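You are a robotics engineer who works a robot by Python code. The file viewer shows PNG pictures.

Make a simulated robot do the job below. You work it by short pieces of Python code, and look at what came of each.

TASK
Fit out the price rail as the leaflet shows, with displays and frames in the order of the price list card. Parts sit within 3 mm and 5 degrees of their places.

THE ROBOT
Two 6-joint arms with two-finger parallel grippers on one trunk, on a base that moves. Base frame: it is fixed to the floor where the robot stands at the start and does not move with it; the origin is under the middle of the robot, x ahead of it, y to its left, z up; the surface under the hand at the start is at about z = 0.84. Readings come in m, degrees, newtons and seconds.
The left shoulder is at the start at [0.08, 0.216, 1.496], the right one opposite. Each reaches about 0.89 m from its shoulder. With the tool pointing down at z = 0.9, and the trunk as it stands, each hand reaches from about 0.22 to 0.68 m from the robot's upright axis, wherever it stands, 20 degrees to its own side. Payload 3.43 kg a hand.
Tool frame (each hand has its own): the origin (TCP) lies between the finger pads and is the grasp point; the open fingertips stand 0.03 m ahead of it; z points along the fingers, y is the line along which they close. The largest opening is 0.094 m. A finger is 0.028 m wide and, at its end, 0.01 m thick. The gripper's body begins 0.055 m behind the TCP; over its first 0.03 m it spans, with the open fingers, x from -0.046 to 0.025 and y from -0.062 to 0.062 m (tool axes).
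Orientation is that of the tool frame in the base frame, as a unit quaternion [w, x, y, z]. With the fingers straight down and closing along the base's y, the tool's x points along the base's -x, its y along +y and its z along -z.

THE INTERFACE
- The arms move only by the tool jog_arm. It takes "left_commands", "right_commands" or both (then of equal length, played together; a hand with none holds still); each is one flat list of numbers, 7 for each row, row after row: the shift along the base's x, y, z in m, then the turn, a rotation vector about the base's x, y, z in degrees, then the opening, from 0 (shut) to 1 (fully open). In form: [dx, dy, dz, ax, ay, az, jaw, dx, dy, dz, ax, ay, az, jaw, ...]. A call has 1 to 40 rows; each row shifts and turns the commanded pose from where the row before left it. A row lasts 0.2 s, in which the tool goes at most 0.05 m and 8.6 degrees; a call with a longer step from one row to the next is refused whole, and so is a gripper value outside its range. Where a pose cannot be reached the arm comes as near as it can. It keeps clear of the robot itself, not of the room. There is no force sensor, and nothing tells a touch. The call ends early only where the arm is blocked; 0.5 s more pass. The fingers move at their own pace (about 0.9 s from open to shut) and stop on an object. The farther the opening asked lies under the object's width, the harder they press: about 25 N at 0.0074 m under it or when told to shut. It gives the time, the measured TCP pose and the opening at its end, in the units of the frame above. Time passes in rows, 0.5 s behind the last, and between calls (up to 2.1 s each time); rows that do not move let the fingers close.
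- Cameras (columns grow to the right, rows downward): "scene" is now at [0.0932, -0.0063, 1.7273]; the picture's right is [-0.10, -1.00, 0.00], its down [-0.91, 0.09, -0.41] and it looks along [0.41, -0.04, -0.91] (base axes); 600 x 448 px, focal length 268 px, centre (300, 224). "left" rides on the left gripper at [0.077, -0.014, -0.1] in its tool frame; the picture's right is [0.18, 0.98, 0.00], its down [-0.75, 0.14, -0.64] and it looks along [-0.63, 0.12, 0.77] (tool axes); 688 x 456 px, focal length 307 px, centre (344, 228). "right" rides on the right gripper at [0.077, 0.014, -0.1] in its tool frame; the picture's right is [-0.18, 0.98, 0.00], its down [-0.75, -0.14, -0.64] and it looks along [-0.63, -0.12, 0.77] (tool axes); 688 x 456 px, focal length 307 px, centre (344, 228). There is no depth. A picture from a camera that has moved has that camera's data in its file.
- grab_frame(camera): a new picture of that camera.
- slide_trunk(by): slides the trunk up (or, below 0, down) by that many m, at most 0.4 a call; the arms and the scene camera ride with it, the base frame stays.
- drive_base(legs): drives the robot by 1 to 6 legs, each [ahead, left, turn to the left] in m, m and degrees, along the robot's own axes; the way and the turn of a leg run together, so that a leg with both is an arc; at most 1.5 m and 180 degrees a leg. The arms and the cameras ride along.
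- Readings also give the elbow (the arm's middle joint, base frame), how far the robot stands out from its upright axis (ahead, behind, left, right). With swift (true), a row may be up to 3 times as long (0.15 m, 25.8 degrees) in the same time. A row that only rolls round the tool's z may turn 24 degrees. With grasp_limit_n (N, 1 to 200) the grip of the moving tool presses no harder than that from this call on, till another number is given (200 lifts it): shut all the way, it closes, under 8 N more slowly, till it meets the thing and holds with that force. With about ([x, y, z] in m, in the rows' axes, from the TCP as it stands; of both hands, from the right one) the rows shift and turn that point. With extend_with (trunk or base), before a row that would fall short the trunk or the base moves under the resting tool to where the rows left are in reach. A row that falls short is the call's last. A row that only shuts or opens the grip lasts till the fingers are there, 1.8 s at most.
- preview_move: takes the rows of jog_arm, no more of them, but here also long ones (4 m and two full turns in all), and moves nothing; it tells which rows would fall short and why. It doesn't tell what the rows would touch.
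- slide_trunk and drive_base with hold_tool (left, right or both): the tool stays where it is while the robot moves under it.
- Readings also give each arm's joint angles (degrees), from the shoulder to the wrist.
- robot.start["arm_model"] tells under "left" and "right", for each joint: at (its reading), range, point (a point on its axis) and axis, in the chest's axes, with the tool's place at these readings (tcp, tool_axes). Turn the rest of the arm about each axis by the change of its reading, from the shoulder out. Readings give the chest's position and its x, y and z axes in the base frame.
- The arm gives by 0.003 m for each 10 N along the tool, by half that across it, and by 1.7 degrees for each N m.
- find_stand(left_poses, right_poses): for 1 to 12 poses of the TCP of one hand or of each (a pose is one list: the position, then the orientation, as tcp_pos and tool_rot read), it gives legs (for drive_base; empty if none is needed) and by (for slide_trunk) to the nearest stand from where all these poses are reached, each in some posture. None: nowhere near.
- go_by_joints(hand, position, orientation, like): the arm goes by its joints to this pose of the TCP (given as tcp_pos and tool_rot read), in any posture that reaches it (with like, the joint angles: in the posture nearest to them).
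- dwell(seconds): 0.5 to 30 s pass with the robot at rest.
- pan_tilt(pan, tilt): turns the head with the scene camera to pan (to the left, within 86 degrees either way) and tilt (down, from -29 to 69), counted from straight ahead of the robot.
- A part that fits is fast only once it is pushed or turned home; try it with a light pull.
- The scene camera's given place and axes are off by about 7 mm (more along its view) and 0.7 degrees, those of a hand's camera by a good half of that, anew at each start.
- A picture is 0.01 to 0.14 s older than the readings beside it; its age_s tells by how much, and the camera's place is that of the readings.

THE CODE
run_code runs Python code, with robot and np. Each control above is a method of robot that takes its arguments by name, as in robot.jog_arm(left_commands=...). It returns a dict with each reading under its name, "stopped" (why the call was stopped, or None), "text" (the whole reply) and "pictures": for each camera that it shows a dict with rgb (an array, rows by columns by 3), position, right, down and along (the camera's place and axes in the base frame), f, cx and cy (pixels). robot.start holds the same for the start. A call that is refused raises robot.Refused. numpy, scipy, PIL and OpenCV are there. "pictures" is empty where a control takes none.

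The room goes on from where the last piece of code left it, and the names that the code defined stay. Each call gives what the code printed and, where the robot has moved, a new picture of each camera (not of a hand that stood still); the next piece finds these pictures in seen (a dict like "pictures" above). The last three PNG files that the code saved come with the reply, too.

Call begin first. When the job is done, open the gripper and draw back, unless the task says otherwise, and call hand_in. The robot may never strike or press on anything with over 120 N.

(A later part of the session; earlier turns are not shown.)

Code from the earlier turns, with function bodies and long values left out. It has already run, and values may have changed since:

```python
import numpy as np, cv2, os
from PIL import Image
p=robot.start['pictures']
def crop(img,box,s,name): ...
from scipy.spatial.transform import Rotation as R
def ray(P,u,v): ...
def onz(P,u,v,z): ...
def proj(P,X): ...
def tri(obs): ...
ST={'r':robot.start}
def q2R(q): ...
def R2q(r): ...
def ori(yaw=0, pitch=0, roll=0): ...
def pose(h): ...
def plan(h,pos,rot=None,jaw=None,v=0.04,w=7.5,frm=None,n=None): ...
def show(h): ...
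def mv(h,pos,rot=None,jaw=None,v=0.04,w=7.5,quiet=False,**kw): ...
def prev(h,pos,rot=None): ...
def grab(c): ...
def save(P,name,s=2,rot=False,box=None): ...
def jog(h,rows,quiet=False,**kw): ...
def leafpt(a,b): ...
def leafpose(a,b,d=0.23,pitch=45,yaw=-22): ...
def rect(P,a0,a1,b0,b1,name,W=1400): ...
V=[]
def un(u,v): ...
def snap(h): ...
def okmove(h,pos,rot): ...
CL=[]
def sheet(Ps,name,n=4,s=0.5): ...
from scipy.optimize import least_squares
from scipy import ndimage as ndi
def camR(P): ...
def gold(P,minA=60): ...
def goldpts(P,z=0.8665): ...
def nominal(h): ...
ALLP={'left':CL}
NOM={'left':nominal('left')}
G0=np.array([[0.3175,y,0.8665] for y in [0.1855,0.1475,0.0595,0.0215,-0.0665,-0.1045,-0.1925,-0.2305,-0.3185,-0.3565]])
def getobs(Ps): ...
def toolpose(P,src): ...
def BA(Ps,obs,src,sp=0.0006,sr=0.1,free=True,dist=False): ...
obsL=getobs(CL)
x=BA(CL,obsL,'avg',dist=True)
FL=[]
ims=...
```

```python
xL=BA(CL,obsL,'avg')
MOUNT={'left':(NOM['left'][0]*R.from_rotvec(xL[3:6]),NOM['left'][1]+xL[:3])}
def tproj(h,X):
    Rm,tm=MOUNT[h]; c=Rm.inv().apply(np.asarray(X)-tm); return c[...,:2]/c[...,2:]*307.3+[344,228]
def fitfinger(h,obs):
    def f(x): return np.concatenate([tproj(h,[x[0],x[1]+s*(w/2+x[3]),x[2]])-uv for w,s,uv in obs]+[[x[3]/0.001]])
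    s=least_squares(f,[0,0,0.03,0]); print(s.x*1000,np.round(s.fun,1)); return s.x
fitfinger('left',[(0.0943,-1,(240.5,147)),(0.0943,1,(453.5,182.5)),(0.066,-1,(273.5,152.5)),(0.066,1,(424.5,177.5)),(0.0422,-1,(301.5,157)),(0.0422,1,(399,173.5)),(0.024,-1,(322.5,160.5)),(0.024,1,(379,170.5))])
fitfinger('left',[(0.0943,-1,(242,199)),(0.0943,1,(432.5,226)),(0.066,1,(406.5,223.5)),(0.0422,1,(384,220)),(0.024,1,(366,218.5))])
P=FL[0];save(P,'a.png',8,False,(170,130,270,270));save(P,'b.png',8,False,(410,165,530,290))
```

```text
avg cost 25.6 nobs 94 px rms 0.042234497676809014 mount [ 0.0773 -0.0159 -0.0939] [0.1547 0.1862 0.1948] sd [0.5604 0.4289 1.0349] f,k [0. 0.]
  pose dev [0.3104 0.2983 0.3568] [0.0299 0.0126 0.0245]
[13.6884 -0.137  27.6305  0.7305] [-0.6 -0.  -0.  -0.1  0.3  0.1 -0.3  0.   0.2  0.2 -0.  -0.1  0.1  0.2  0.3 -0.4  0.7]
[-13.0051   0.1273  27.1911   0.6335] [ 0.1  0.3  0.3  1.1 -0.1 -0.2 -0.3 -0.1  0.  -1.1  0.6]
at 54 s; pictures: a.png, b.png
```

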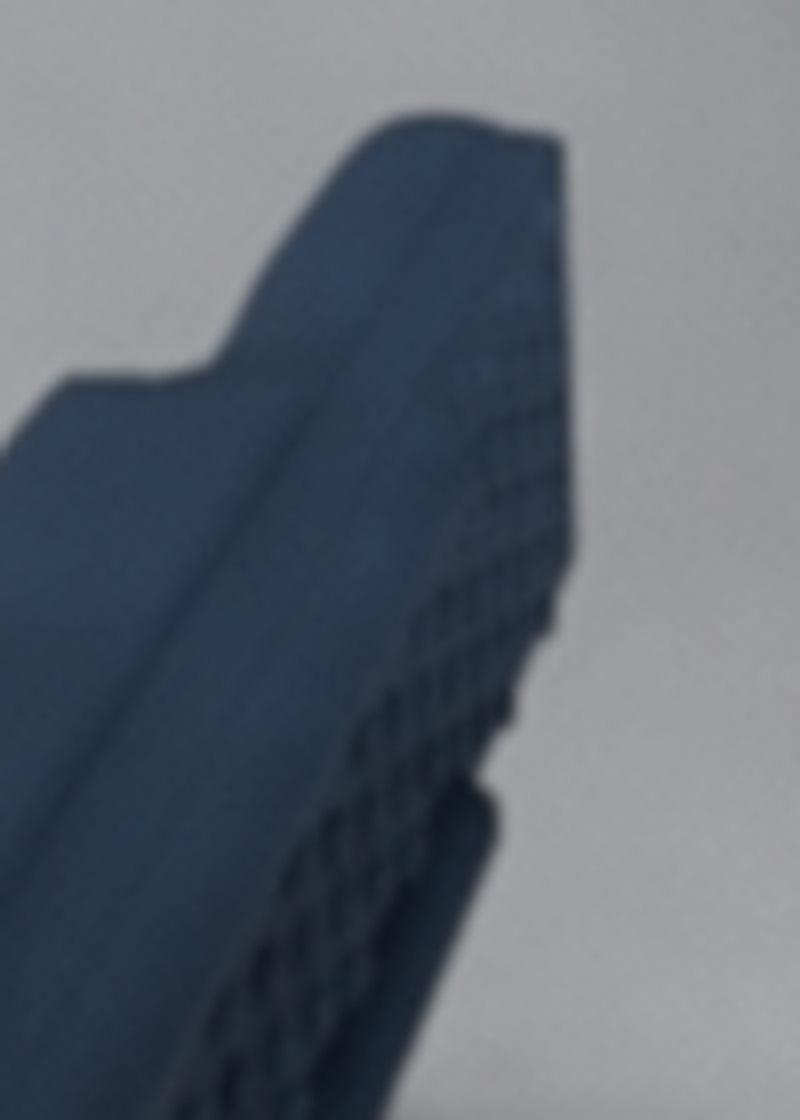

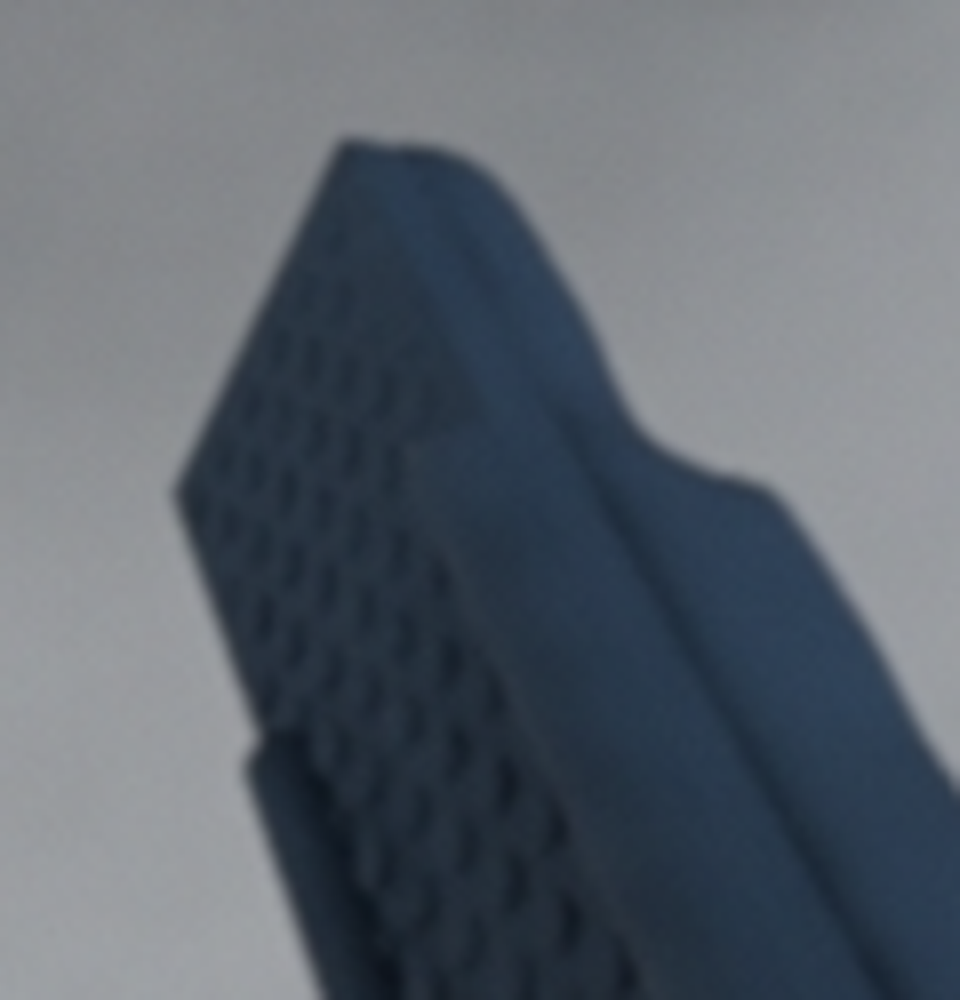

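```python
def cal(P,T=None):
    Q=dict(P); pt,Rt=T if T is not None else toolpose(P,'avg'); Rm,tm=MOUNT[P['h']]
    M=(Rt*Rm).as_matrix(); Q['position']=pt+Rt.apply(tm);Q['right'],Q['down'],Q['along']=M.T; Q['T']=(pt,Rt); Q['raw']=P; return Q
def ortho(P,c,z,sx,sy,res=0.0001,yaw=0):
    # picture: up = +x, right = -y
    H=int(sx/res);W=int(sy/res)
    a=(H/2-np.arange(H)-0.5)*res;b=(W/2-np.arange(W)-0.5)*res
    A,B=np.meshgrid(a,b,indexing='ij'); cs,sn=np.cos(np.radians(yaw)),np.sin(np.radians(yaw))
    X=np.stack([c[0]+cs*A-sn*B,c[1]+sn*A+cs*B,np.full_like(A,z)],-1)
    uv=proj(P,X.reshape(-1,3)).reshape(H,W,2)-0.5
    return cv2.remap(np.asarray(P['rgb']).astype(np.uint8),uv[...,0].astype(np.float32),uv[...,1].astype(np.float32),cv2.INTER_CUBIC)
def tile(ims,name,n=2):
    ims=list(ims)
    while len(ims)%n: ims.append(np.zeros_like(ims[0]))
    Image.fromarray(np.vstack([np.hstack(ims[i:i+n]) for i in range(0,len(ims),n)])).save(name)
def stretch(im,lo=1,hi=99):
    a,b=np.percentile(im[im.sum(-1)>0],[lo,hi]); return np.clip((im.astype(float)-a)/(b-a)*255,0,255).astype(np.uint8)
mv('left',[0.40,0.2,0.94],ori(0,0))
C2=[]
views=[((0.345,0.166,0.905),0,0,0),((0.345,0.166,0.91),0,25,0),((0.317,0.14,0.91),-90,25,0),((0.317,0.135,0.905),-90,0,0),((0.317,0.195,0.91),90,20,0)]
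for pos,yaw,pi,ro in views:
    if not okmove('left',pos,ori(yaw,pi,ro)): print('skip',pos,yaw,pi,ro); continue
    if yaw==90: mv('left',(0.33,0.166,0.93),ori(0,0))
    mv('left',pos,ori(yaw,pi,ro)); ST['r']=robot.dwell(seconds=0.5)
    C2.append(snap('left'))
mv('left',(0.33,0.166,0.93),ori(0,0))
tile([stretch(ortho(cal(P),(0.3167,0.166),0.8616,0.08,0.12,0.00017)) for P in C2],'a.png')
save(C2[1],'b.png',4,True,(170,0,520,230))
save(C2[2],'c.png',4,True,(170,0,520,260))
```

```text
left t 55.4 pos [0.4016 0.2012 0.9409] rpy [-0.11 -0.23 -0.  ] w 0.0939 J [-2.6, -5.5, 0.0, 104.7, 0.1, -99.4, 2.7] stop None
left t 56.4 pos [0.3443 0.167  0.9046] rpy [-0.11  0.11  0.  ] w 0.0939 J [-10.6, -13.9, 0.0, 106.1, 0.1, -91.9, 10.6] stop None
left t 58.2 pos [0.3465 0.1656 0.9095] rpy [-0.15 25.29  0.15] w 0.0939 J [-16.0, -26.4, 0.0, 112.4, -7.7, -61.7, 18.3] stop None
left t 61.7 pos [0.3167 0.1382 0.9125] rpy [  0.46  24.91 -90.18] w 0.0939 J [2.1, -18.8, 0.0, 107.5, 25.0, -89.5, -92.7] stop None
left t 63.5 pos [0.3178 0.1341 0.9029] rpy [  0.    -0.32 -90.  ] w 0.0939 J [-19.0, -16.6, 0.0, 108.0, -0.3, -91.4, -71.0] stop None
left t 67.0 pos [0.329  0.1664 0.9309] rpy [-0.23  0.34  0.34] w 0.0939 J [-10.8, -16.5, 0.0, 112.9, 0.2, -96.1, 11.1] stop None
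left t 69.9 pos [0.3168 0.196  0.9097] rpy [ 0.1  20.11 89.9 ] w 0.0939 J [-20.9, -16.1, 0.0, 106.5, -18.9, -97.6, 109.5] stop None
left t 73.5 pos [0.3303 0.166  0.9305] rpy [-0.12 -0.34 -0.23] w 0.0939 J [-10.9, -16.0, 0.0, 112.5, 0.2, -96.8, 10.7] stop None
at 73 s; pictures: scene, left, a.png, b.png, c.png
```

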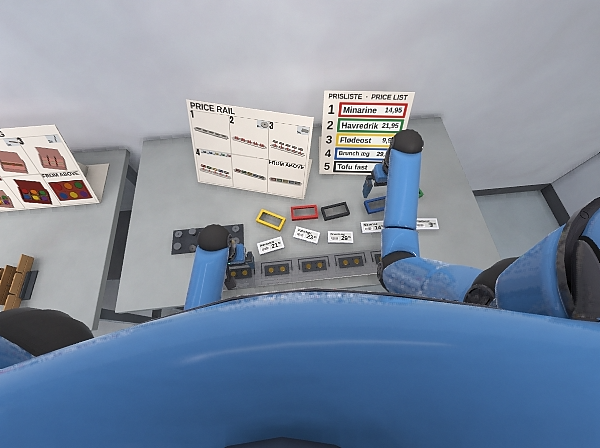

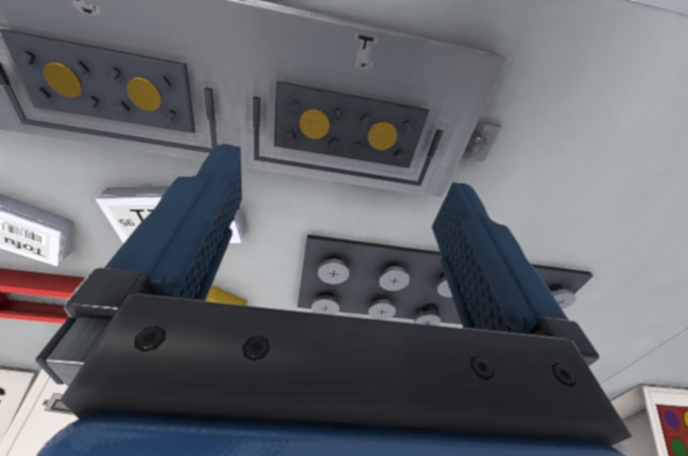

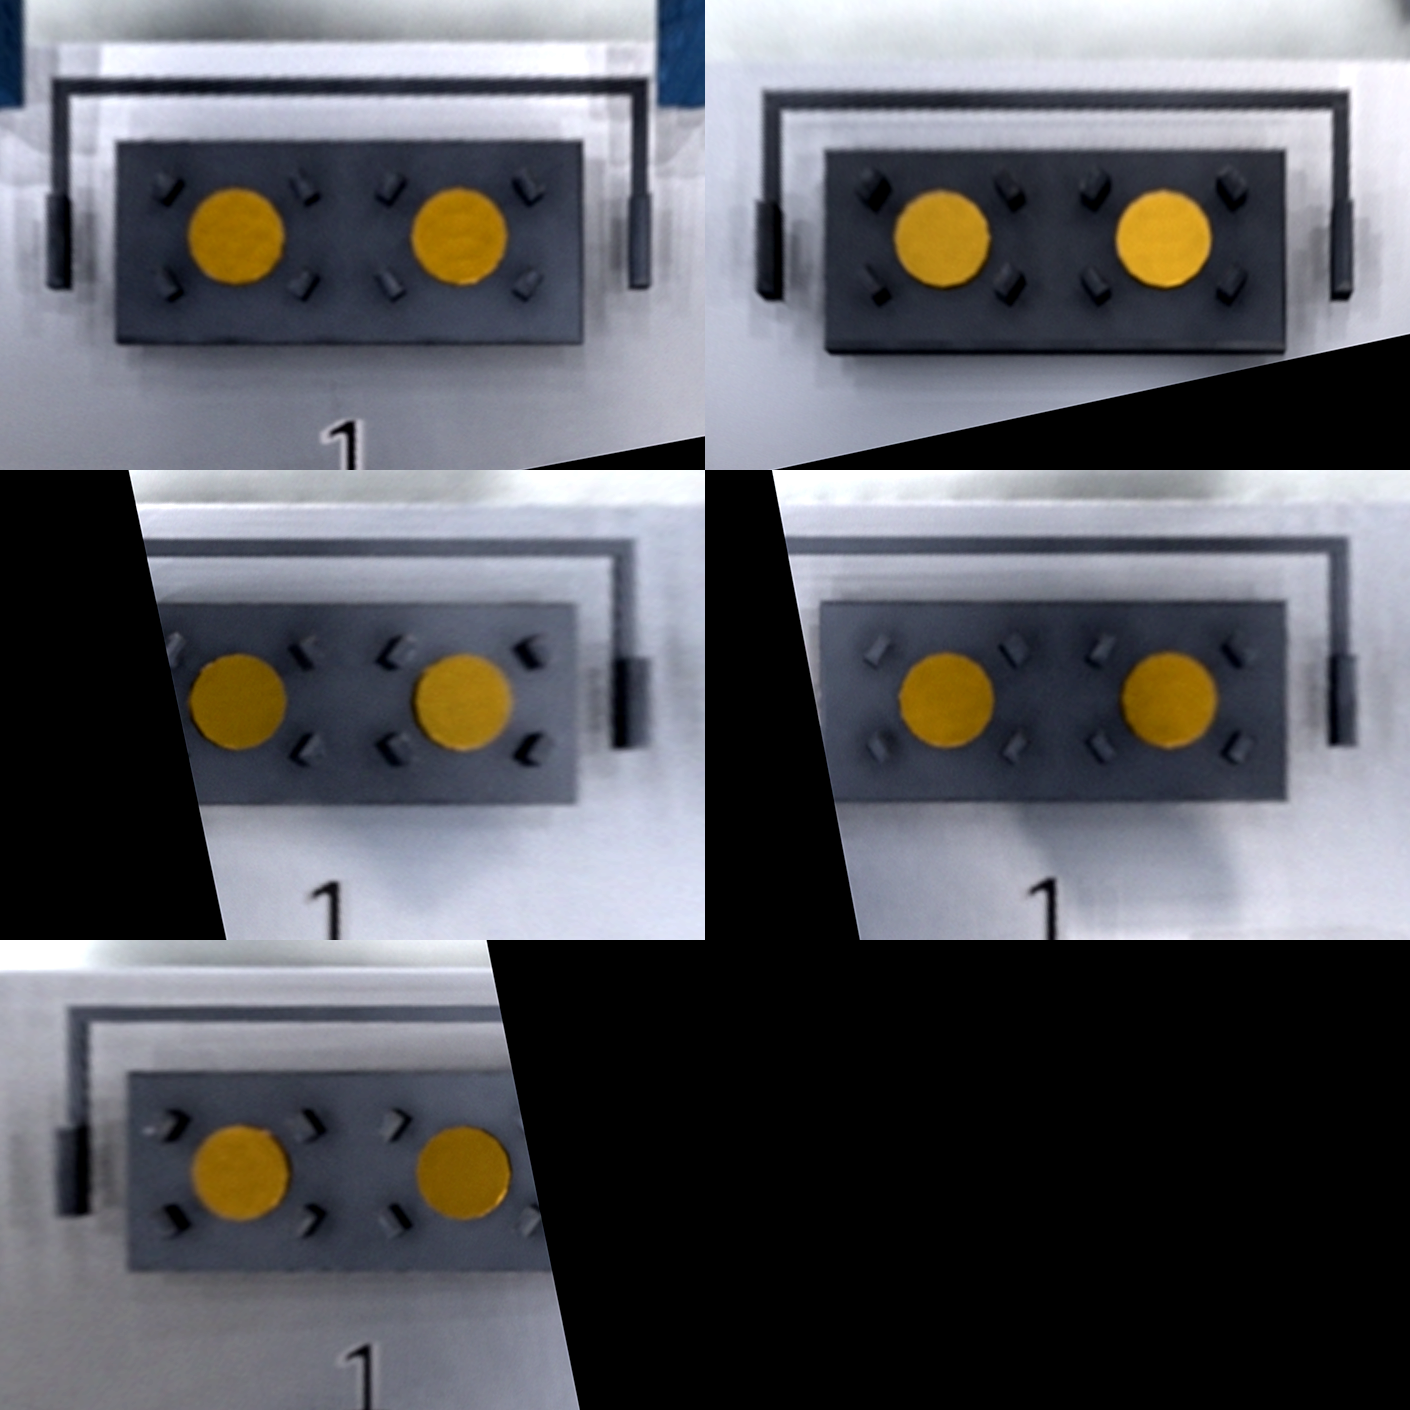

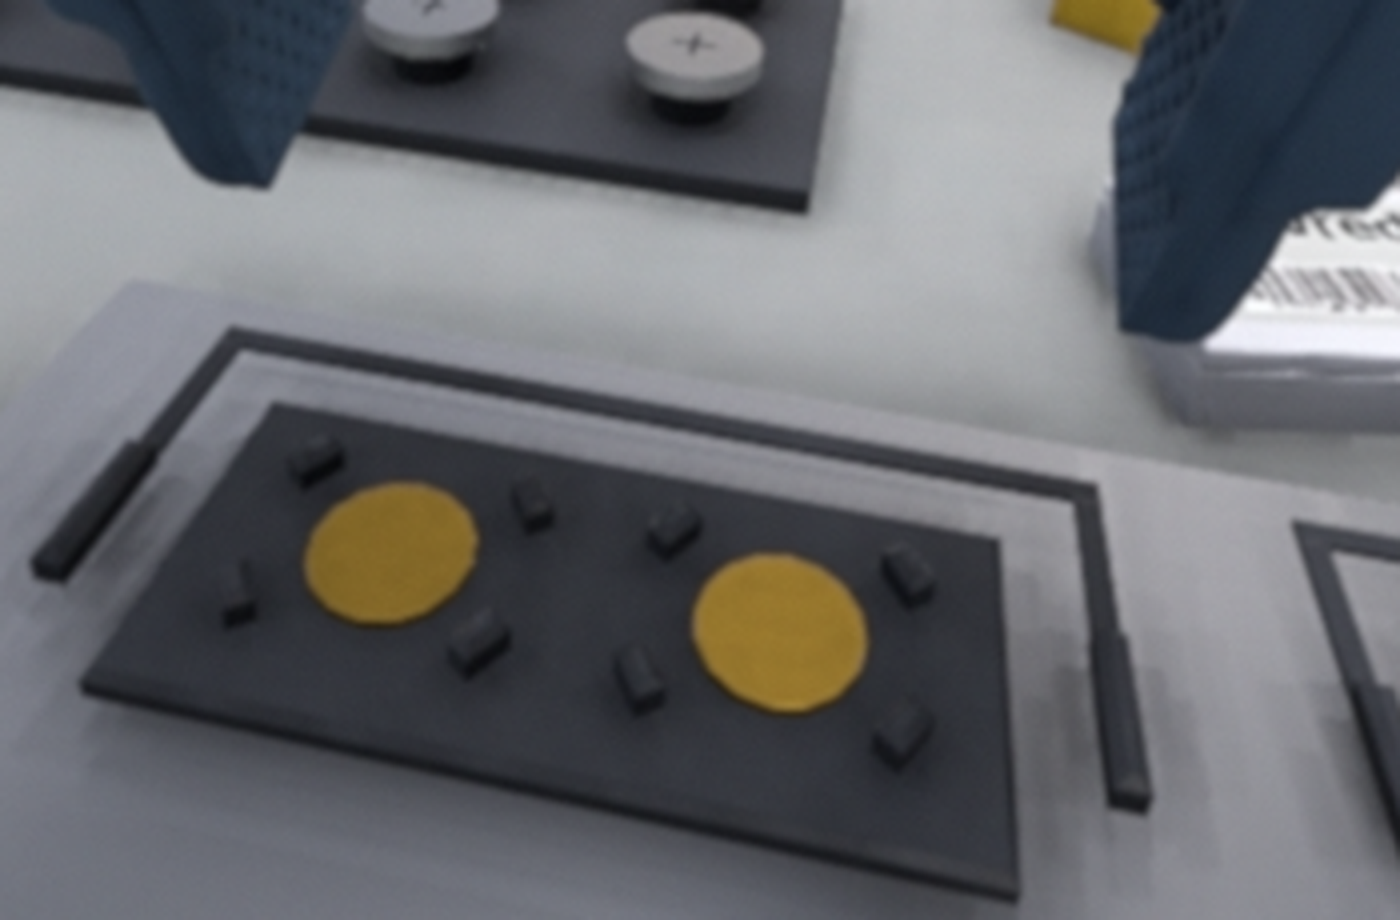

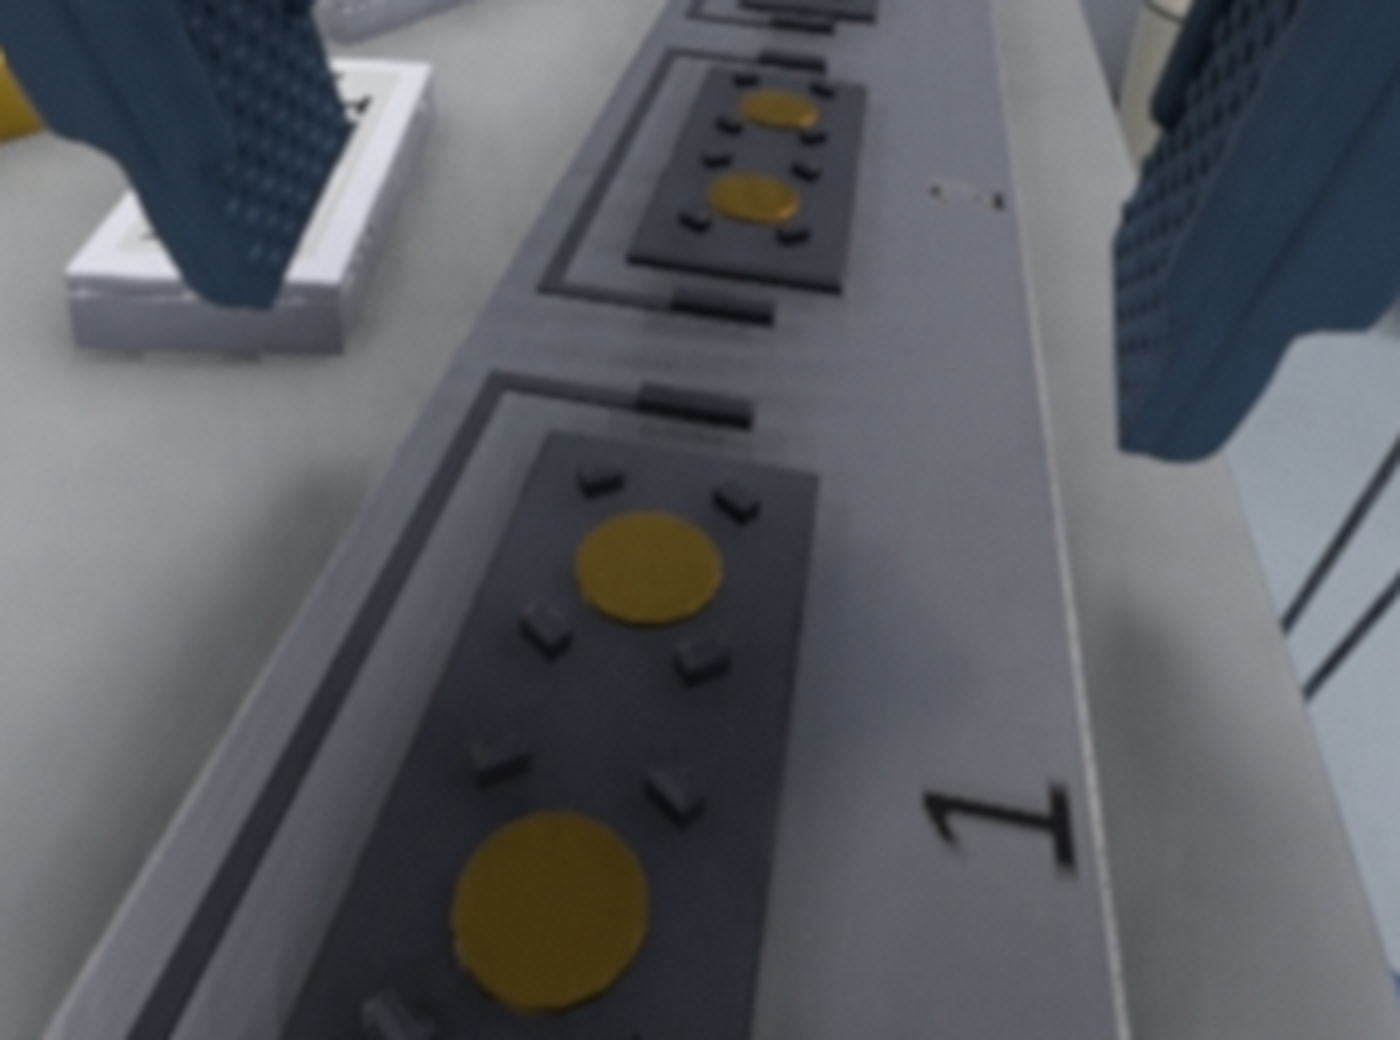

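```python
def goldpts(P,z=0.8616):
    res=[]
    for cx,cy,A,X,Y,w in gold(P):
        o=np.array(P['position']);M=camR(P)
        d=np.stack([(X-P['cx'])/P['f'],(Y-P['cy'])/P['f'],np.ones_like(X)],1)@M.T
        s=(z-o[2])/d[:,2]; pts=o+d*s[:,None]
        ar=w*(s**2/np.abs(d[:,2]))/P['f']**2
        c=(pts*ar[:,None]).sum(0)/ar.sum(); C=np.cov(pts[:,:2].T,aweights=ar); ev=2*np.sqrt(np.abs(np.linalg.eigvalsh(C)))
        res.append((c,np.sqrt(ar.sum()/np.pi),ev,proj(P,c)))
    return res
G0=np.array([[0.3167,0.166-0.125*b+s*0.019,0.8616] for b in range(5) for s in (1,-1)])
def getobs(Ps):
    obs=[]
    for i,P in enumerate(Ps):
        for c,rad,ev,uv in goldpts(cal(P)):
            if abs(rad-0.008)<0.0003 and ev[0]>0.0077 and ev[1]<0.0085:
                k=np.argmin(np.linalg.norm(G0-c,axis=1))
                if np.linalg.norm(G0[k]-c)<0.012: obs.append((i,k,uv))
    return obs
CLL=CL+C2
obsL=getobs(CLL); xL=BA(CLL,obsL,'avg'); print(G0+xL[8:38].reshape(10,3))
TV=[]
for pos,yaw,pi,ro in [((0.40,0.22,0.94),0,0,0),((0.48,0.22,0.93),0,0,0),((0.48,0.32,0.93),0,0,0),((0.43,0.32,0.92),0,0,0),((0.43,0.33,0.925),0,25,0),((0.44,0.30,0.925),-80,25,0),((0.44,0.26,0.925),-80,0,0)]:
    if not okmove('left',pos,ori(yaw,pi,ro)): print('skip',pos,yaw,pi,ro); continue
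    mv('left',pos,ori(yaw,pi,ro)); ST['r']=robot.dwell(seconds=0.5)
    TV.append(snap('left'))
tile([stretch(ortho(cal(P),(0.46,0.28),0.8616,0.12,0.28,0.0004)) for P in TV],'a.png')
save(TV[4],'b.png',4,True,(170,0,520,260))
save(TV[5],'c.png',4,True,(170,0,520,260))
```

```text
avg cost 34.3 nobs 118 px rms 0.0425964659348931 mount [ 0.0775 -0.0163 -0.0937] [0.1782 0.2181 0.2554] sd [0.4088 0.3327 0.768 ] f,k [0. 0.]
  pose dev [0.3142 0.3171 0.3847] [0.0276 0.0118 0.0209]
[[ 0.3168  0.1853  0.8604]
 [ 0.3168  0.1472  0.8605]
 [ 0.3167  0.06    0.8604]
 [ 0.3167  0.0219  0.8604]
 [ 0.3167 -0.0653  0.8604]
 [ 0.3166 -0.1033  0.8604]
 [ 0.3167 -0.19    0.8604]
 [ 0.3167 -0.228   0.8604]
 [ 0.3167 -0.315   0.8604]
 [ 0.3167 -0.353   0.8604]]
left t 74.7 pos [0.3991 0.2214 0.9386] rpy [ 0.23  0.11 -0.11] w 0.0939 J [0.9, -6.1, 0.0, 105.2, -0.2, -99.0, -1.0] stop None
left t 76.2 pos [0.4806 0.2205 0.931 ] rpy [ 0.11 -0.   -0.11] w 0.0939 J [0.5, 7.0, 0.0, 88.9, -0.1, -95.9, -0.6] stop None
left t 77.8 pos [0.4791 0.3199 0.9306] rpy [ 0.11  0.11 -0.11] w 0.0939 J [14.6, 8.8, 0.0, 86.5, 0.0, -95.2, -14.7] stop None
left t 79.3 pos [0.431  0.319  0.9202] rpy [-0.34  0.11 -0.11] w 0.0939 J [16.7, 1.3, 0.0, 93.7, 0.4, -95.1, -16.7] stop None
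left t 81.0 pos [0.4289 0.3307 0.9253] rpy [ 0.19 24.49  0.19] w 0.0939 J [23.5, -10.7, 0.0, 103.6, 10.0, -70.5, -24.7] stop None
left t 84.0 pos [0.4415 0.3001 0.924 ] rpy [ -0.07  25.58 -80.17] w 0.0939 J [26.4, 4.6, 0.0, 87.1, 24.8, -98.6, -104.4] stop None
left t 85.7 pos [0.4391 0.2599 0.926 ] rpy [  0.06  -0.65 -80.02] w 0.0939 J [6.7, 0.8, 0.0, 95.3, -0.7, -96.1, -86.7] stop None
at 86 s; pictures: scene, left, a.png, b.png, c.png
```

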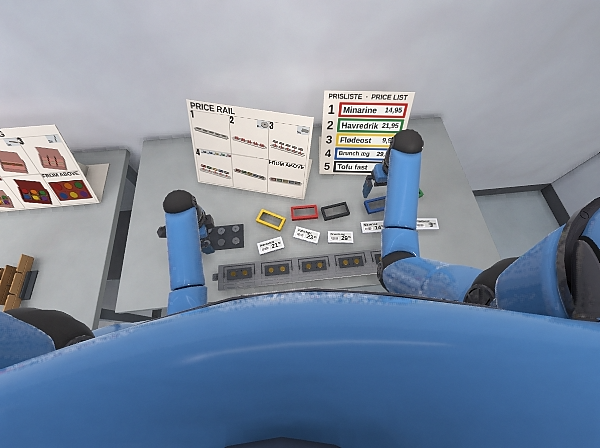

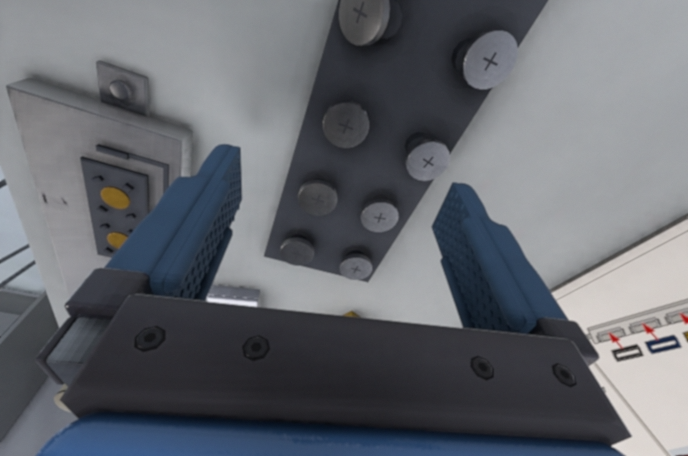

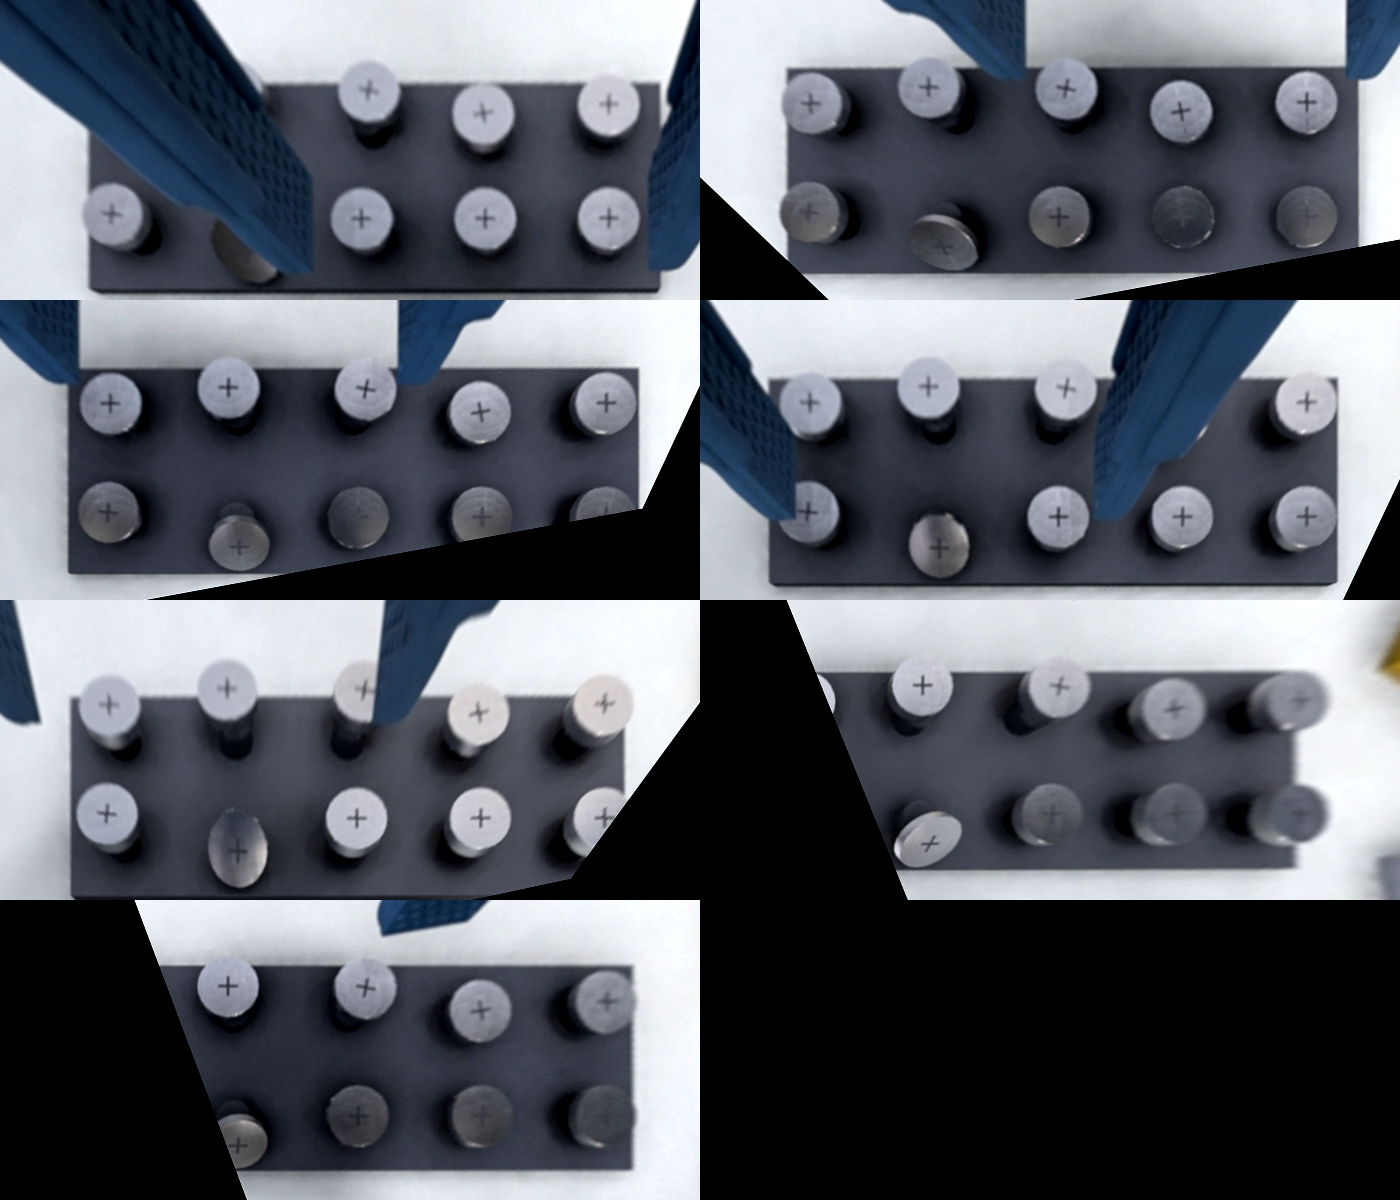

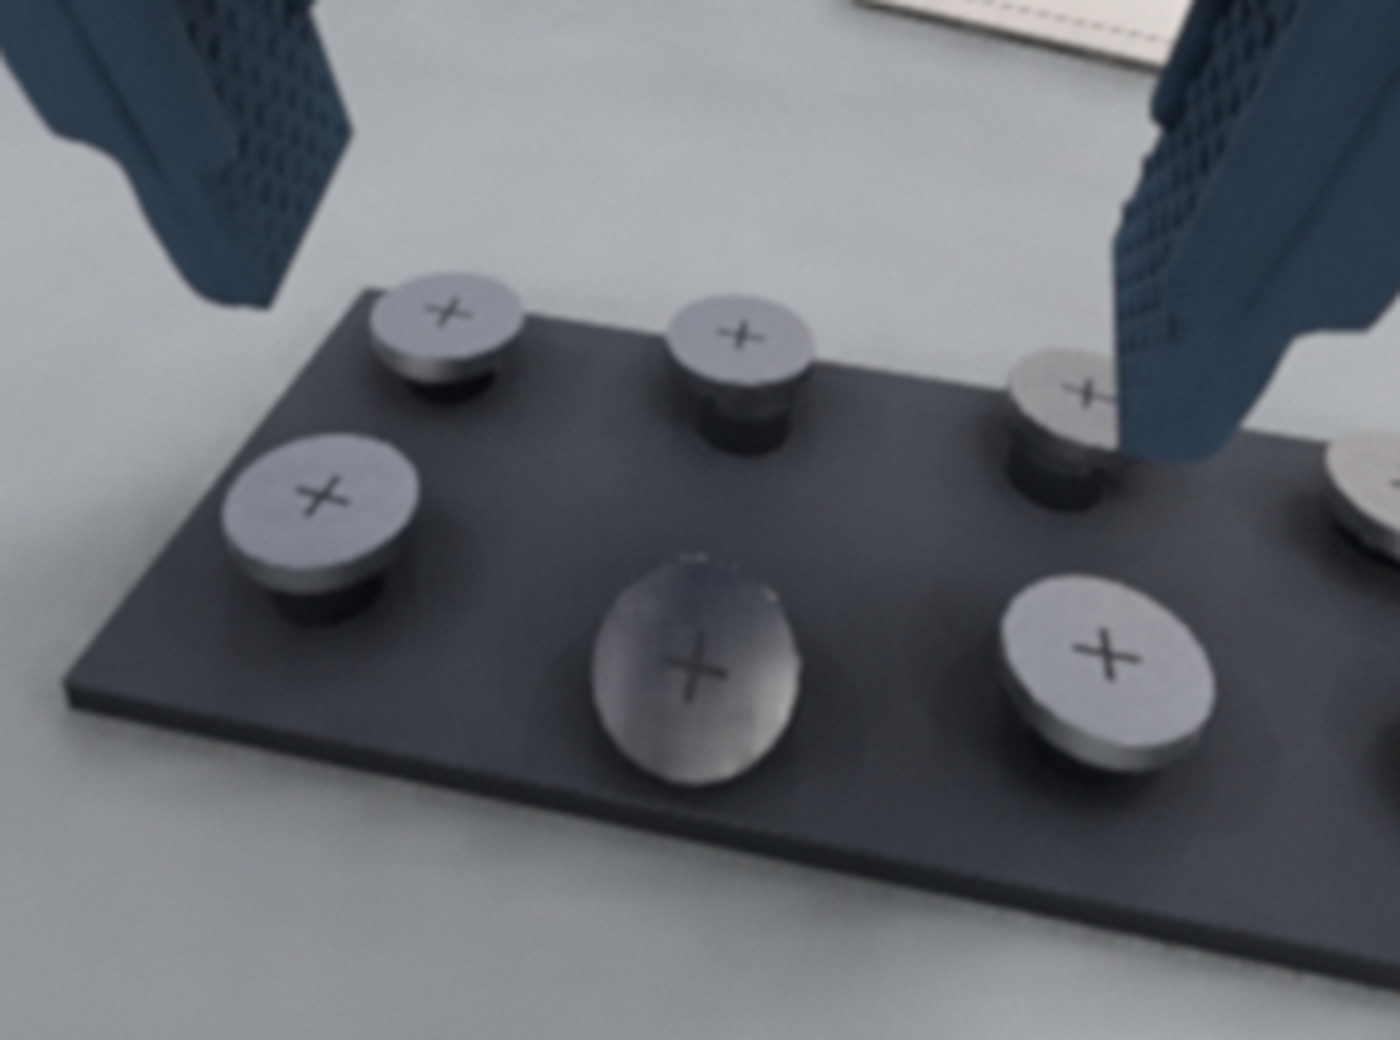

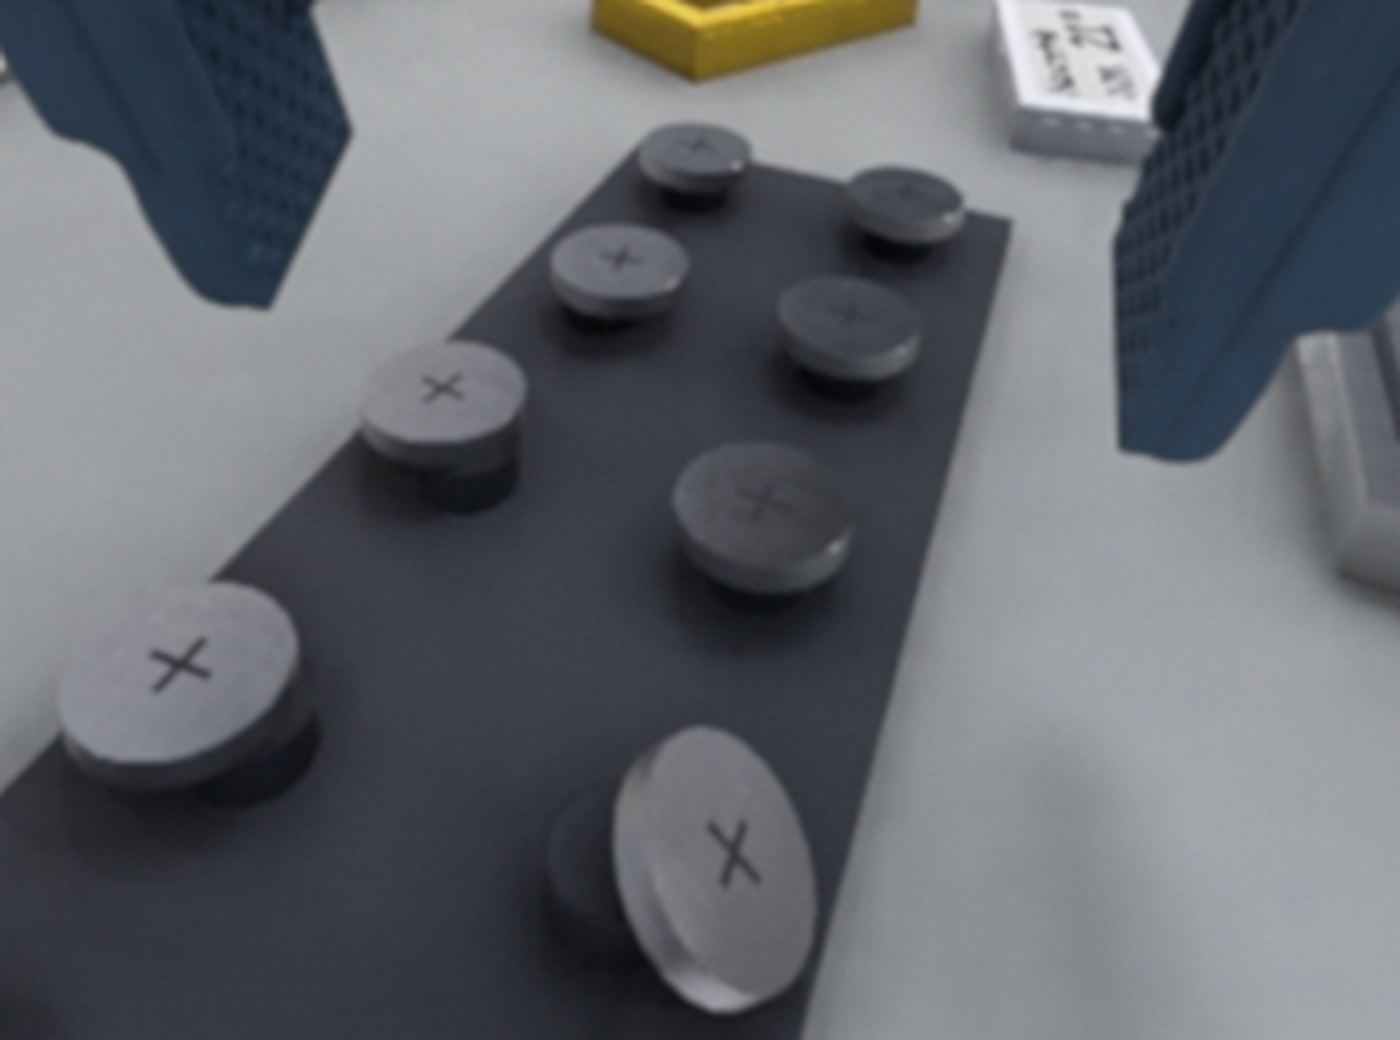

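```python
MOUNT['left']=(NOM['left'][0]*R.from_rotvec(xL[3:6]),NOM['left'][1]+xL[:3])
def calraw(P,h):
    Q=dict(P);Q['h']=h;Q['q']=[0,0,1,0];Q['tcp']=np.zeros(3)
    return cal(Q,toolpose(Q,'cam'))
ims=[stretch(ortho(calraw(P,'left'),(0.46,0.28),0.8605,0.12,0.28,0.0004)) for P in (p['left'],V[0],V[1],FL[0],TV[1],TV[2])]
tile(ims,'a.png')
crop(p['scene']['rgb'],(165,215,255,265),10,'b.png')
```

```text
at 86 s; pictures: a.png, b.png
```

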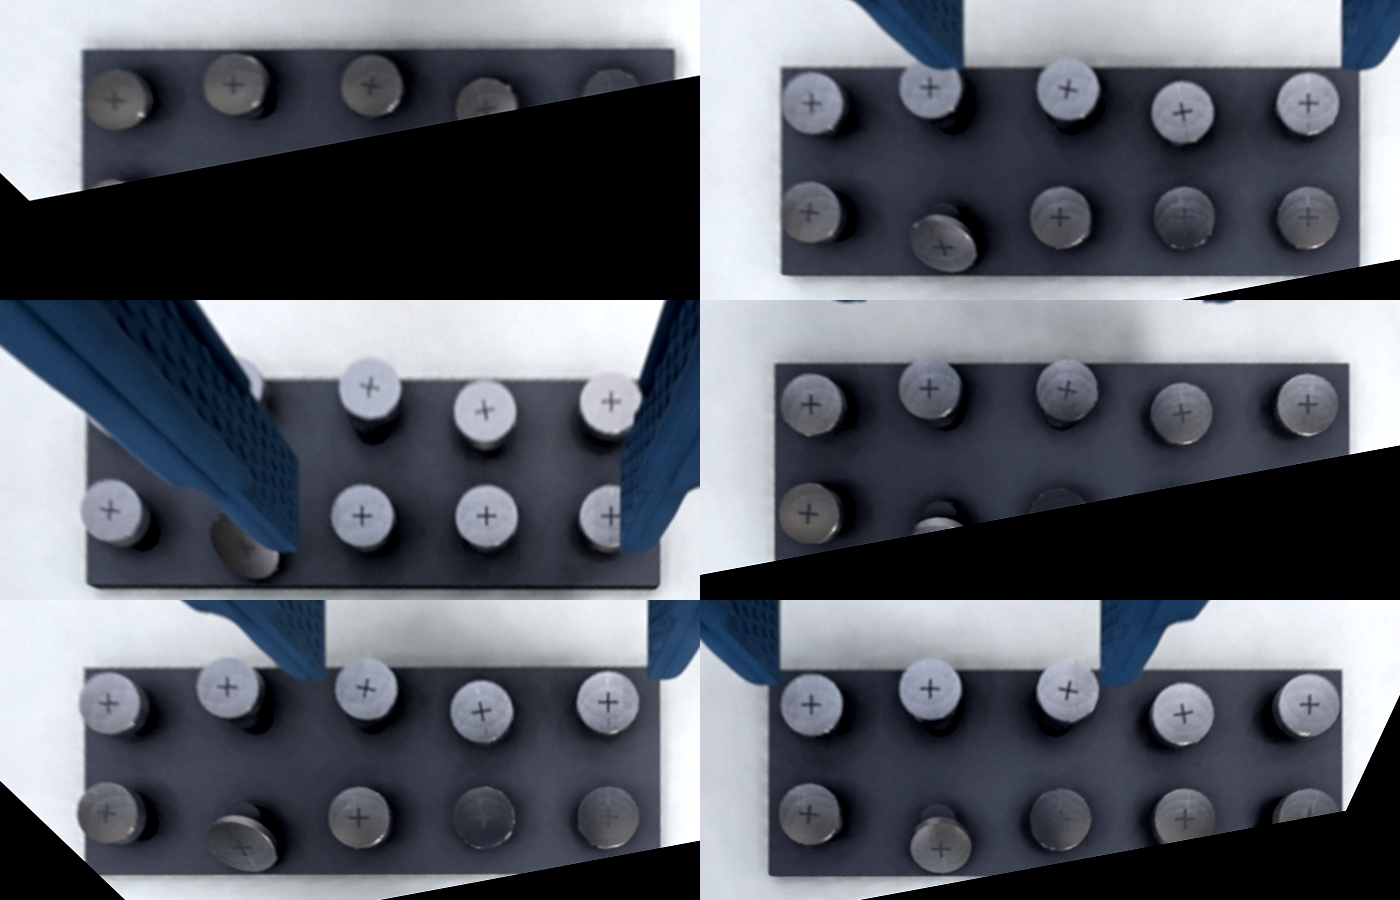

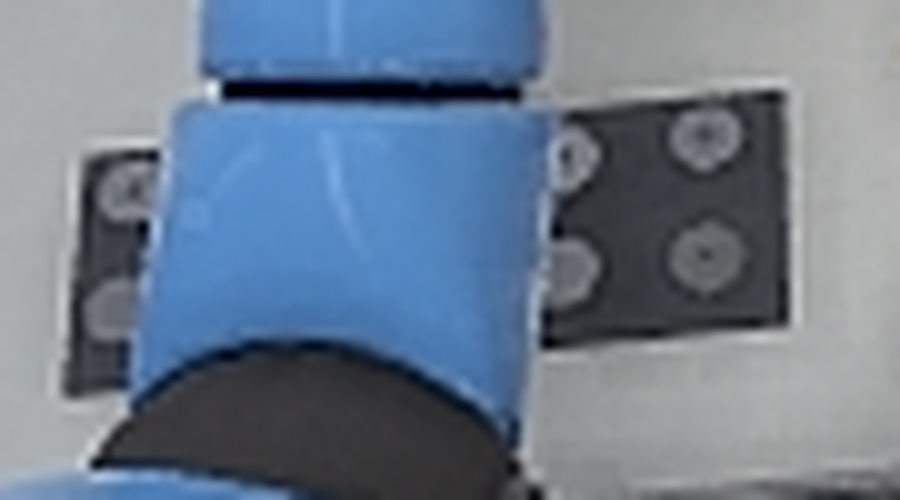

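```python
def cross(P,c,z,win=0.012,it=3,dbg=None):
    # centre of the plus mark, on plane z
    c=np.array(c[:2],float); res=0.0002
    for k in range(it):
        im=ortho(P,c,z,0.03,0.03,res); g=cv2.GaussianBlur(im.astype(np.float32).mean(-1),(0,0),1.0)
        bg=cv2.morphologyEx(g,cv2.MORPH_CLOSE,cv2.getStructuringElement(cv2.MORPH_ELLIPSE,(15,15)))
        d=(bg-g)/np.maximum(bg,1)
        n=g.shape[0]; a=(n/2-np.arange(n)-0.5)*res; A,B=np.meshgrid(a,a,indexing='ij'); rr=np.hypot(A,B)
        m=rr<(0.0085 if k==0 else 0.0065)
        mx=d[m].max(); w=np.clip(d-0.35*mx,0,None)*m
        if w.sum()<=0: return None,0,9
        dc=np.array([(w*A).sum(),(w*B).sum()])/w.sum(); c=c+dc
    sp=np.sqrt((w*((A-dc[0])**2+(B-dc[1])**2)).sum()/w.sum())
    if dbg is not None: dbg.append(np.hstack([im,np.repeat((w/w.max()*255).astype(np.uint8)[...,None],3,-1)]))
    return np.array([c[0],c[1],z]),mx,sp
def o2w(u,v,c=(0.46,0.28),sx=0.12,sy=0.28,res=0.0004): return np.array([c[0]+sx/2-v*res,c[1]+sy/2-u*res])
cg=[o2w(*a) for a in [(110,103),(228,87),(366,88),(481,111),(606,102),(108,213),(359,216),(482,217),(606,216)]]
TVc=[cal(P) for P in TV+C2[:0]]
CELLS=[]
for c in cg:
    obs=[]
    for P in TVc:
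        uv=proj(P,[c[0],c[1],0.8605])
        if not(20<uv[0]<668 and 20<uv[1]<290): continue
        X,mx,sp=cross(P,c,0.8605)
        if X is not None and mx>0.12 and 0.0018<sp<0.0028 and np.linalg.norm(X[:2]-c)<0.003: obs.append((P,*proj(P,X)))
    X,res=tri(obs); CELLS.append(X); print(X,len(obs),np.abs(res).max())
# leaning cell
def rb(u,v,box=(170,0,520,260),s=4): return (box[2]-u/s,box[3]-v/s)
obs=[(TVc[4],*rb(696,668)),(TVc[5],*rb(735,853)),(TVc[2],*proj(TVc[2],[*o2w(239,247),0.8616])),(TVc[3],*proj(TVc[3],[*o2w(239,248),0.8616]))]
XL,res=tri(obs);print(XL,res)
print(tri([(TVc[4],*rb(66,683)),(TVc[2],*proj(TVc[2],[*o2w(68,273),0.8616]))]))
print(tri([(TVc[4],*rb(70,708)),(TVc[2],*proj(TVc[2],[*o2w(68,273),0.8616]))]))
```

```text
[0.4789 0.3763 0.8606] 4 0.4
[0.4863 0.3291 0.8596] 6 2.3
[0.4856 0.2734 0.8595] 7 1.7
[0.4757 0.2272 0.8601] 5 1.0
[0.4793 0.1765 0.8603] 6 1.0
[0.4354 0.3773 0.8599] 5 0.7
[0.4335 0.2764 0.86  ] 5 1.0
[0.4338 0.2261 0.8595] 4 0.7
[0.4336 0.176  0.8598] 2 0.3
[0.4224 0.325  0.8573] [array([ 0.4, -0.2]), array([-0.8,  0.4]), array([-0.3,  1.6]), array([ 0.1, -0.6])]
(array([0.4117, 0.4008, 0.8465]), [array([0.6, 0.2]), array([-0.6, -0.1])])
(array([0.4121, 0.4023, 0.8418]), [array([2.4, 1. ]), array([-2.6, -0.3])])
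at 86 s; pictures: none, as the robot has not moved
```

```python
ZG=0.8606
G0=np.array([[0.3167,0.1661-0.125*b+s*0.019,ZG] for b in range(5) for s in (1,-1)])
CMD={}
def avgpose(h):
    P=snap(h); return toolpose(P,'avg')
def sync(h):
    CMD[h]=avgpose(h)
def go(h,pos=None,rot=None,jaw=None,v=0.04,w=7.5,n=None,d=None,quiet=True,tail=0,**kw):
    p0,r0=CMD[h]
    if d is not None: pos=p0+np.array(d,float)
    if pos is None: pos=p0
    if rot is None: rot=r0
    pos=np.array(pos,float)
    rows=plan(h,pos,rot,jaw,v,w,frm=(p0,r0),n=n); rows+= [[0,0,0,0,0,0,rows[-1][6]]]*tail
    r=jog(h,rows,quiet,**kw)
    if r.get('bad'): sync(h); raise RuntimeError('move fell short: '+str(r['stopped']))
    CMD[h]=(pos,rot); return r
def grip(h,width,**kw):
    r=jog(h,[[0,0,0,0,0,0,min(1,max(0,width/0.094))]],True,**kw); return r[h+'_width']
def rest(s=0.5): ST['r']=robot.dwell(seconds=s)
def look(h): return cal(snap(h))
def locate(P,extra=()):
    # shift to add to the tool pose so that the contacts land on the map
    obs=[]
    for c,rad,ev,uv in goldpts(P,ZG):
        if abs(rad-0.008)<0.0004 and ev[0]>0.0076 and ev[1]<0.0085 and ev[1]-ev[0]<0.0005:
            k=np.argmin(np.linalg.norm(G0-c,axis=1))
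            if np.linalg.norm(G0[k]-c)<0.012: obs.append((G0[k],uv))
    obs+=list(extra)
    if not obs: return None,0,0
    X=np.array([o[0] for o in obs]);UV=np.array([o[1] for o in obs])
    s=least_squares(lambda t:np.concatenate([(proj(P,X-t)-UV).ravel()/0.12,t/np.array([0.003,0.003,0.0005])]),np.zeros(3),x_scale=0.001)
    return s.x,len(obs),np.abs(s.fun[:-3]).max()*0.12
def report(h,P=None):
    P=P or look(h); t,n,e=locate(P); pt,Rt=P['T']
    print('cmd',CMD[h][0],'read-cmd',np.round((pt-CMD[h][0])*1000,2),'vis-cmd',None if t is None else np.round((pt+t-CMD[h][0])*1000,2),n,round(e,2),'rot',np.round((Rt*CMD[h][1].inv()).as_rotvec(degrees=True),2),'w',P['w'])
    return P
sync('left')
go('left',(0.3167,0.185,0.93),ori(-90),jaw=0.03/0.094); rest()
for z in (0.93,0.91,0.90,0.895,0.893):
    go('left',(0.3167,0.185,z),v=0.01); P=report('left')
```

```text
cmd [0.3167 0.185  0.93  ] read-cmd [-1.29 -2.13 -0.41] vis-cmd [-1.19 -2.28 -0.23] 3 0.06 rot [-0.11  0.25 -0.03] w 0.0297
cmd [0.3167 0.185  0.91  ] read-cmd [ 0.12 -1.96 -0.83] vis-cmd [ 0.26 -1.89 -0.48] 2 0.1 rot [-0.07  0.33 -0.03] w 0.0297
cmd [0.3167 0.185  0.9   ] read-cmd [ 0.55 -1.35 -0.19] vis-cmd [ 0.2  -1.81 -0.21] 2 0.2 rot [-0.09  0.27 -0.05] w 0.0297
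cmd [0.3167 0.185  0.895 ] read-cmd [ 0.17 -0.9  -0.52] vis-cmd [ 0.56 -1.99 -0.  ] 2 0.17 rot [-0.07  0.26 -0.02] w 0.0297
cmd [0.3167 0.185  0.893 ] read-cmd [-0.1  -1.36 -0.25] vis-cmd [ 0.37 -1.88 -0.17] 2 0.15 rot [-0.05  0.25 -0.01] w 0.0297
at 91 s; pictures: scene, left
```

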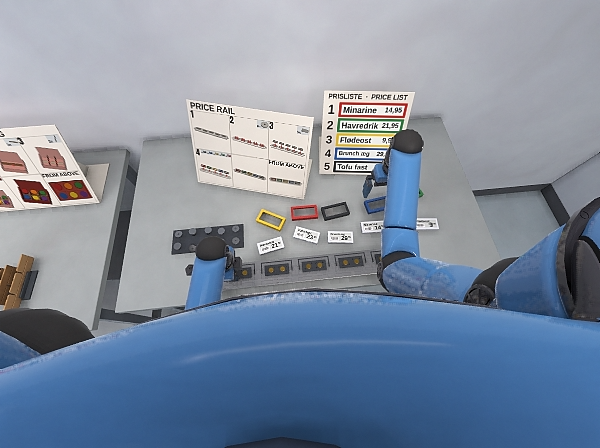

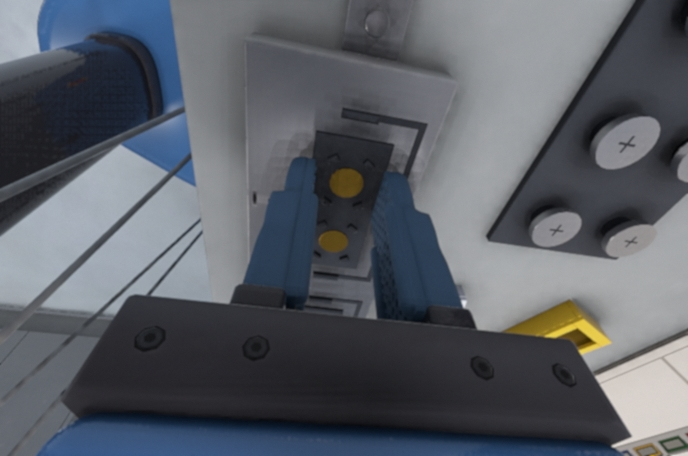

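```python
for z in (0.892,0.891,0.890,0.889,0.888,0.887,0.886,0.885,0.884):
    go('left',(0.3167,0.185,z),v=0.01); P=report('left')
    t,n,e=locate(P)
    if (P['T'][0]+t)[2]-z>0.002: break
go('left',(0.3167,0.185,0.893),v=0.01); P=report('left')
go('left',(0.3167,0.185,0.92),v=0.01); P=report('left')
```

```text
cmd [0.3167 0.185  0.892 ] read-cmd [ 0.9  -2.28  0.1 ] vis-cmd [ 0.45 -1.75 -0.3 ] 2 0.17 rot [-0.06  0.32 -0.03] w 0.0297
cmd [0.3167 0.185  0.891 ] read-cmd [ 1.07 -2.28  1.25] vis-cmd [ 0.64 -1.73  0.84] 2 0.18 rot [-0.06  0.31 -0.02] w 0.0297
cmd [0.3167 0.185  0.89  ] read-cmd [-0.8  -1.75 -0.86] vis-cmd [ 0.3  -1.35 -0.57] 2 0.17 rot [-0.07  0.24 -0.02] w 0.0297
cmd [0.3167 0.185  0.889 ] read-cmd [-0.56 -1.89 -0.12] vis-cmd [ 0.45 -1.4   0.26] 2 0.13 rot [-0.06  0.22 -0.02] w 0.0298
cmd [0.3167 0.185  0.888 ] read-cmd [-0.6  -1.9   0.86] vis-cmd [ 0.44 -1.44  1.23] 2 0.16 rot [ 0.    0.14 -0.02] w 0.0298
cmd [0.3167 0.185  0.887 ] read-cmd [ 0.36 -1.54  1.78] vis-cmd [ 0.55 -1.52  2.05] 2 0.19 rot [-0.06  0.12 -0.06] w 0.0292
cmd [0.3167 0.185  0.893 ] read-cmd [ 1.81 -1.92 -0.85] vis-cmd [ 1.15 -1.5  -0.86] 2 0.19 rot [-0.16  0.26 -0.02] w 0.0297
cmd [0.3167 0.185  0.92  ] read-cmd [-0.73 -1.89  0.42] vis-cmd [-0.02 -1.27  0.23] 2 0.03 rot [-0.11  0.32 -0.04] w 0.0297
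at 95 s; pictures: scene, left
```

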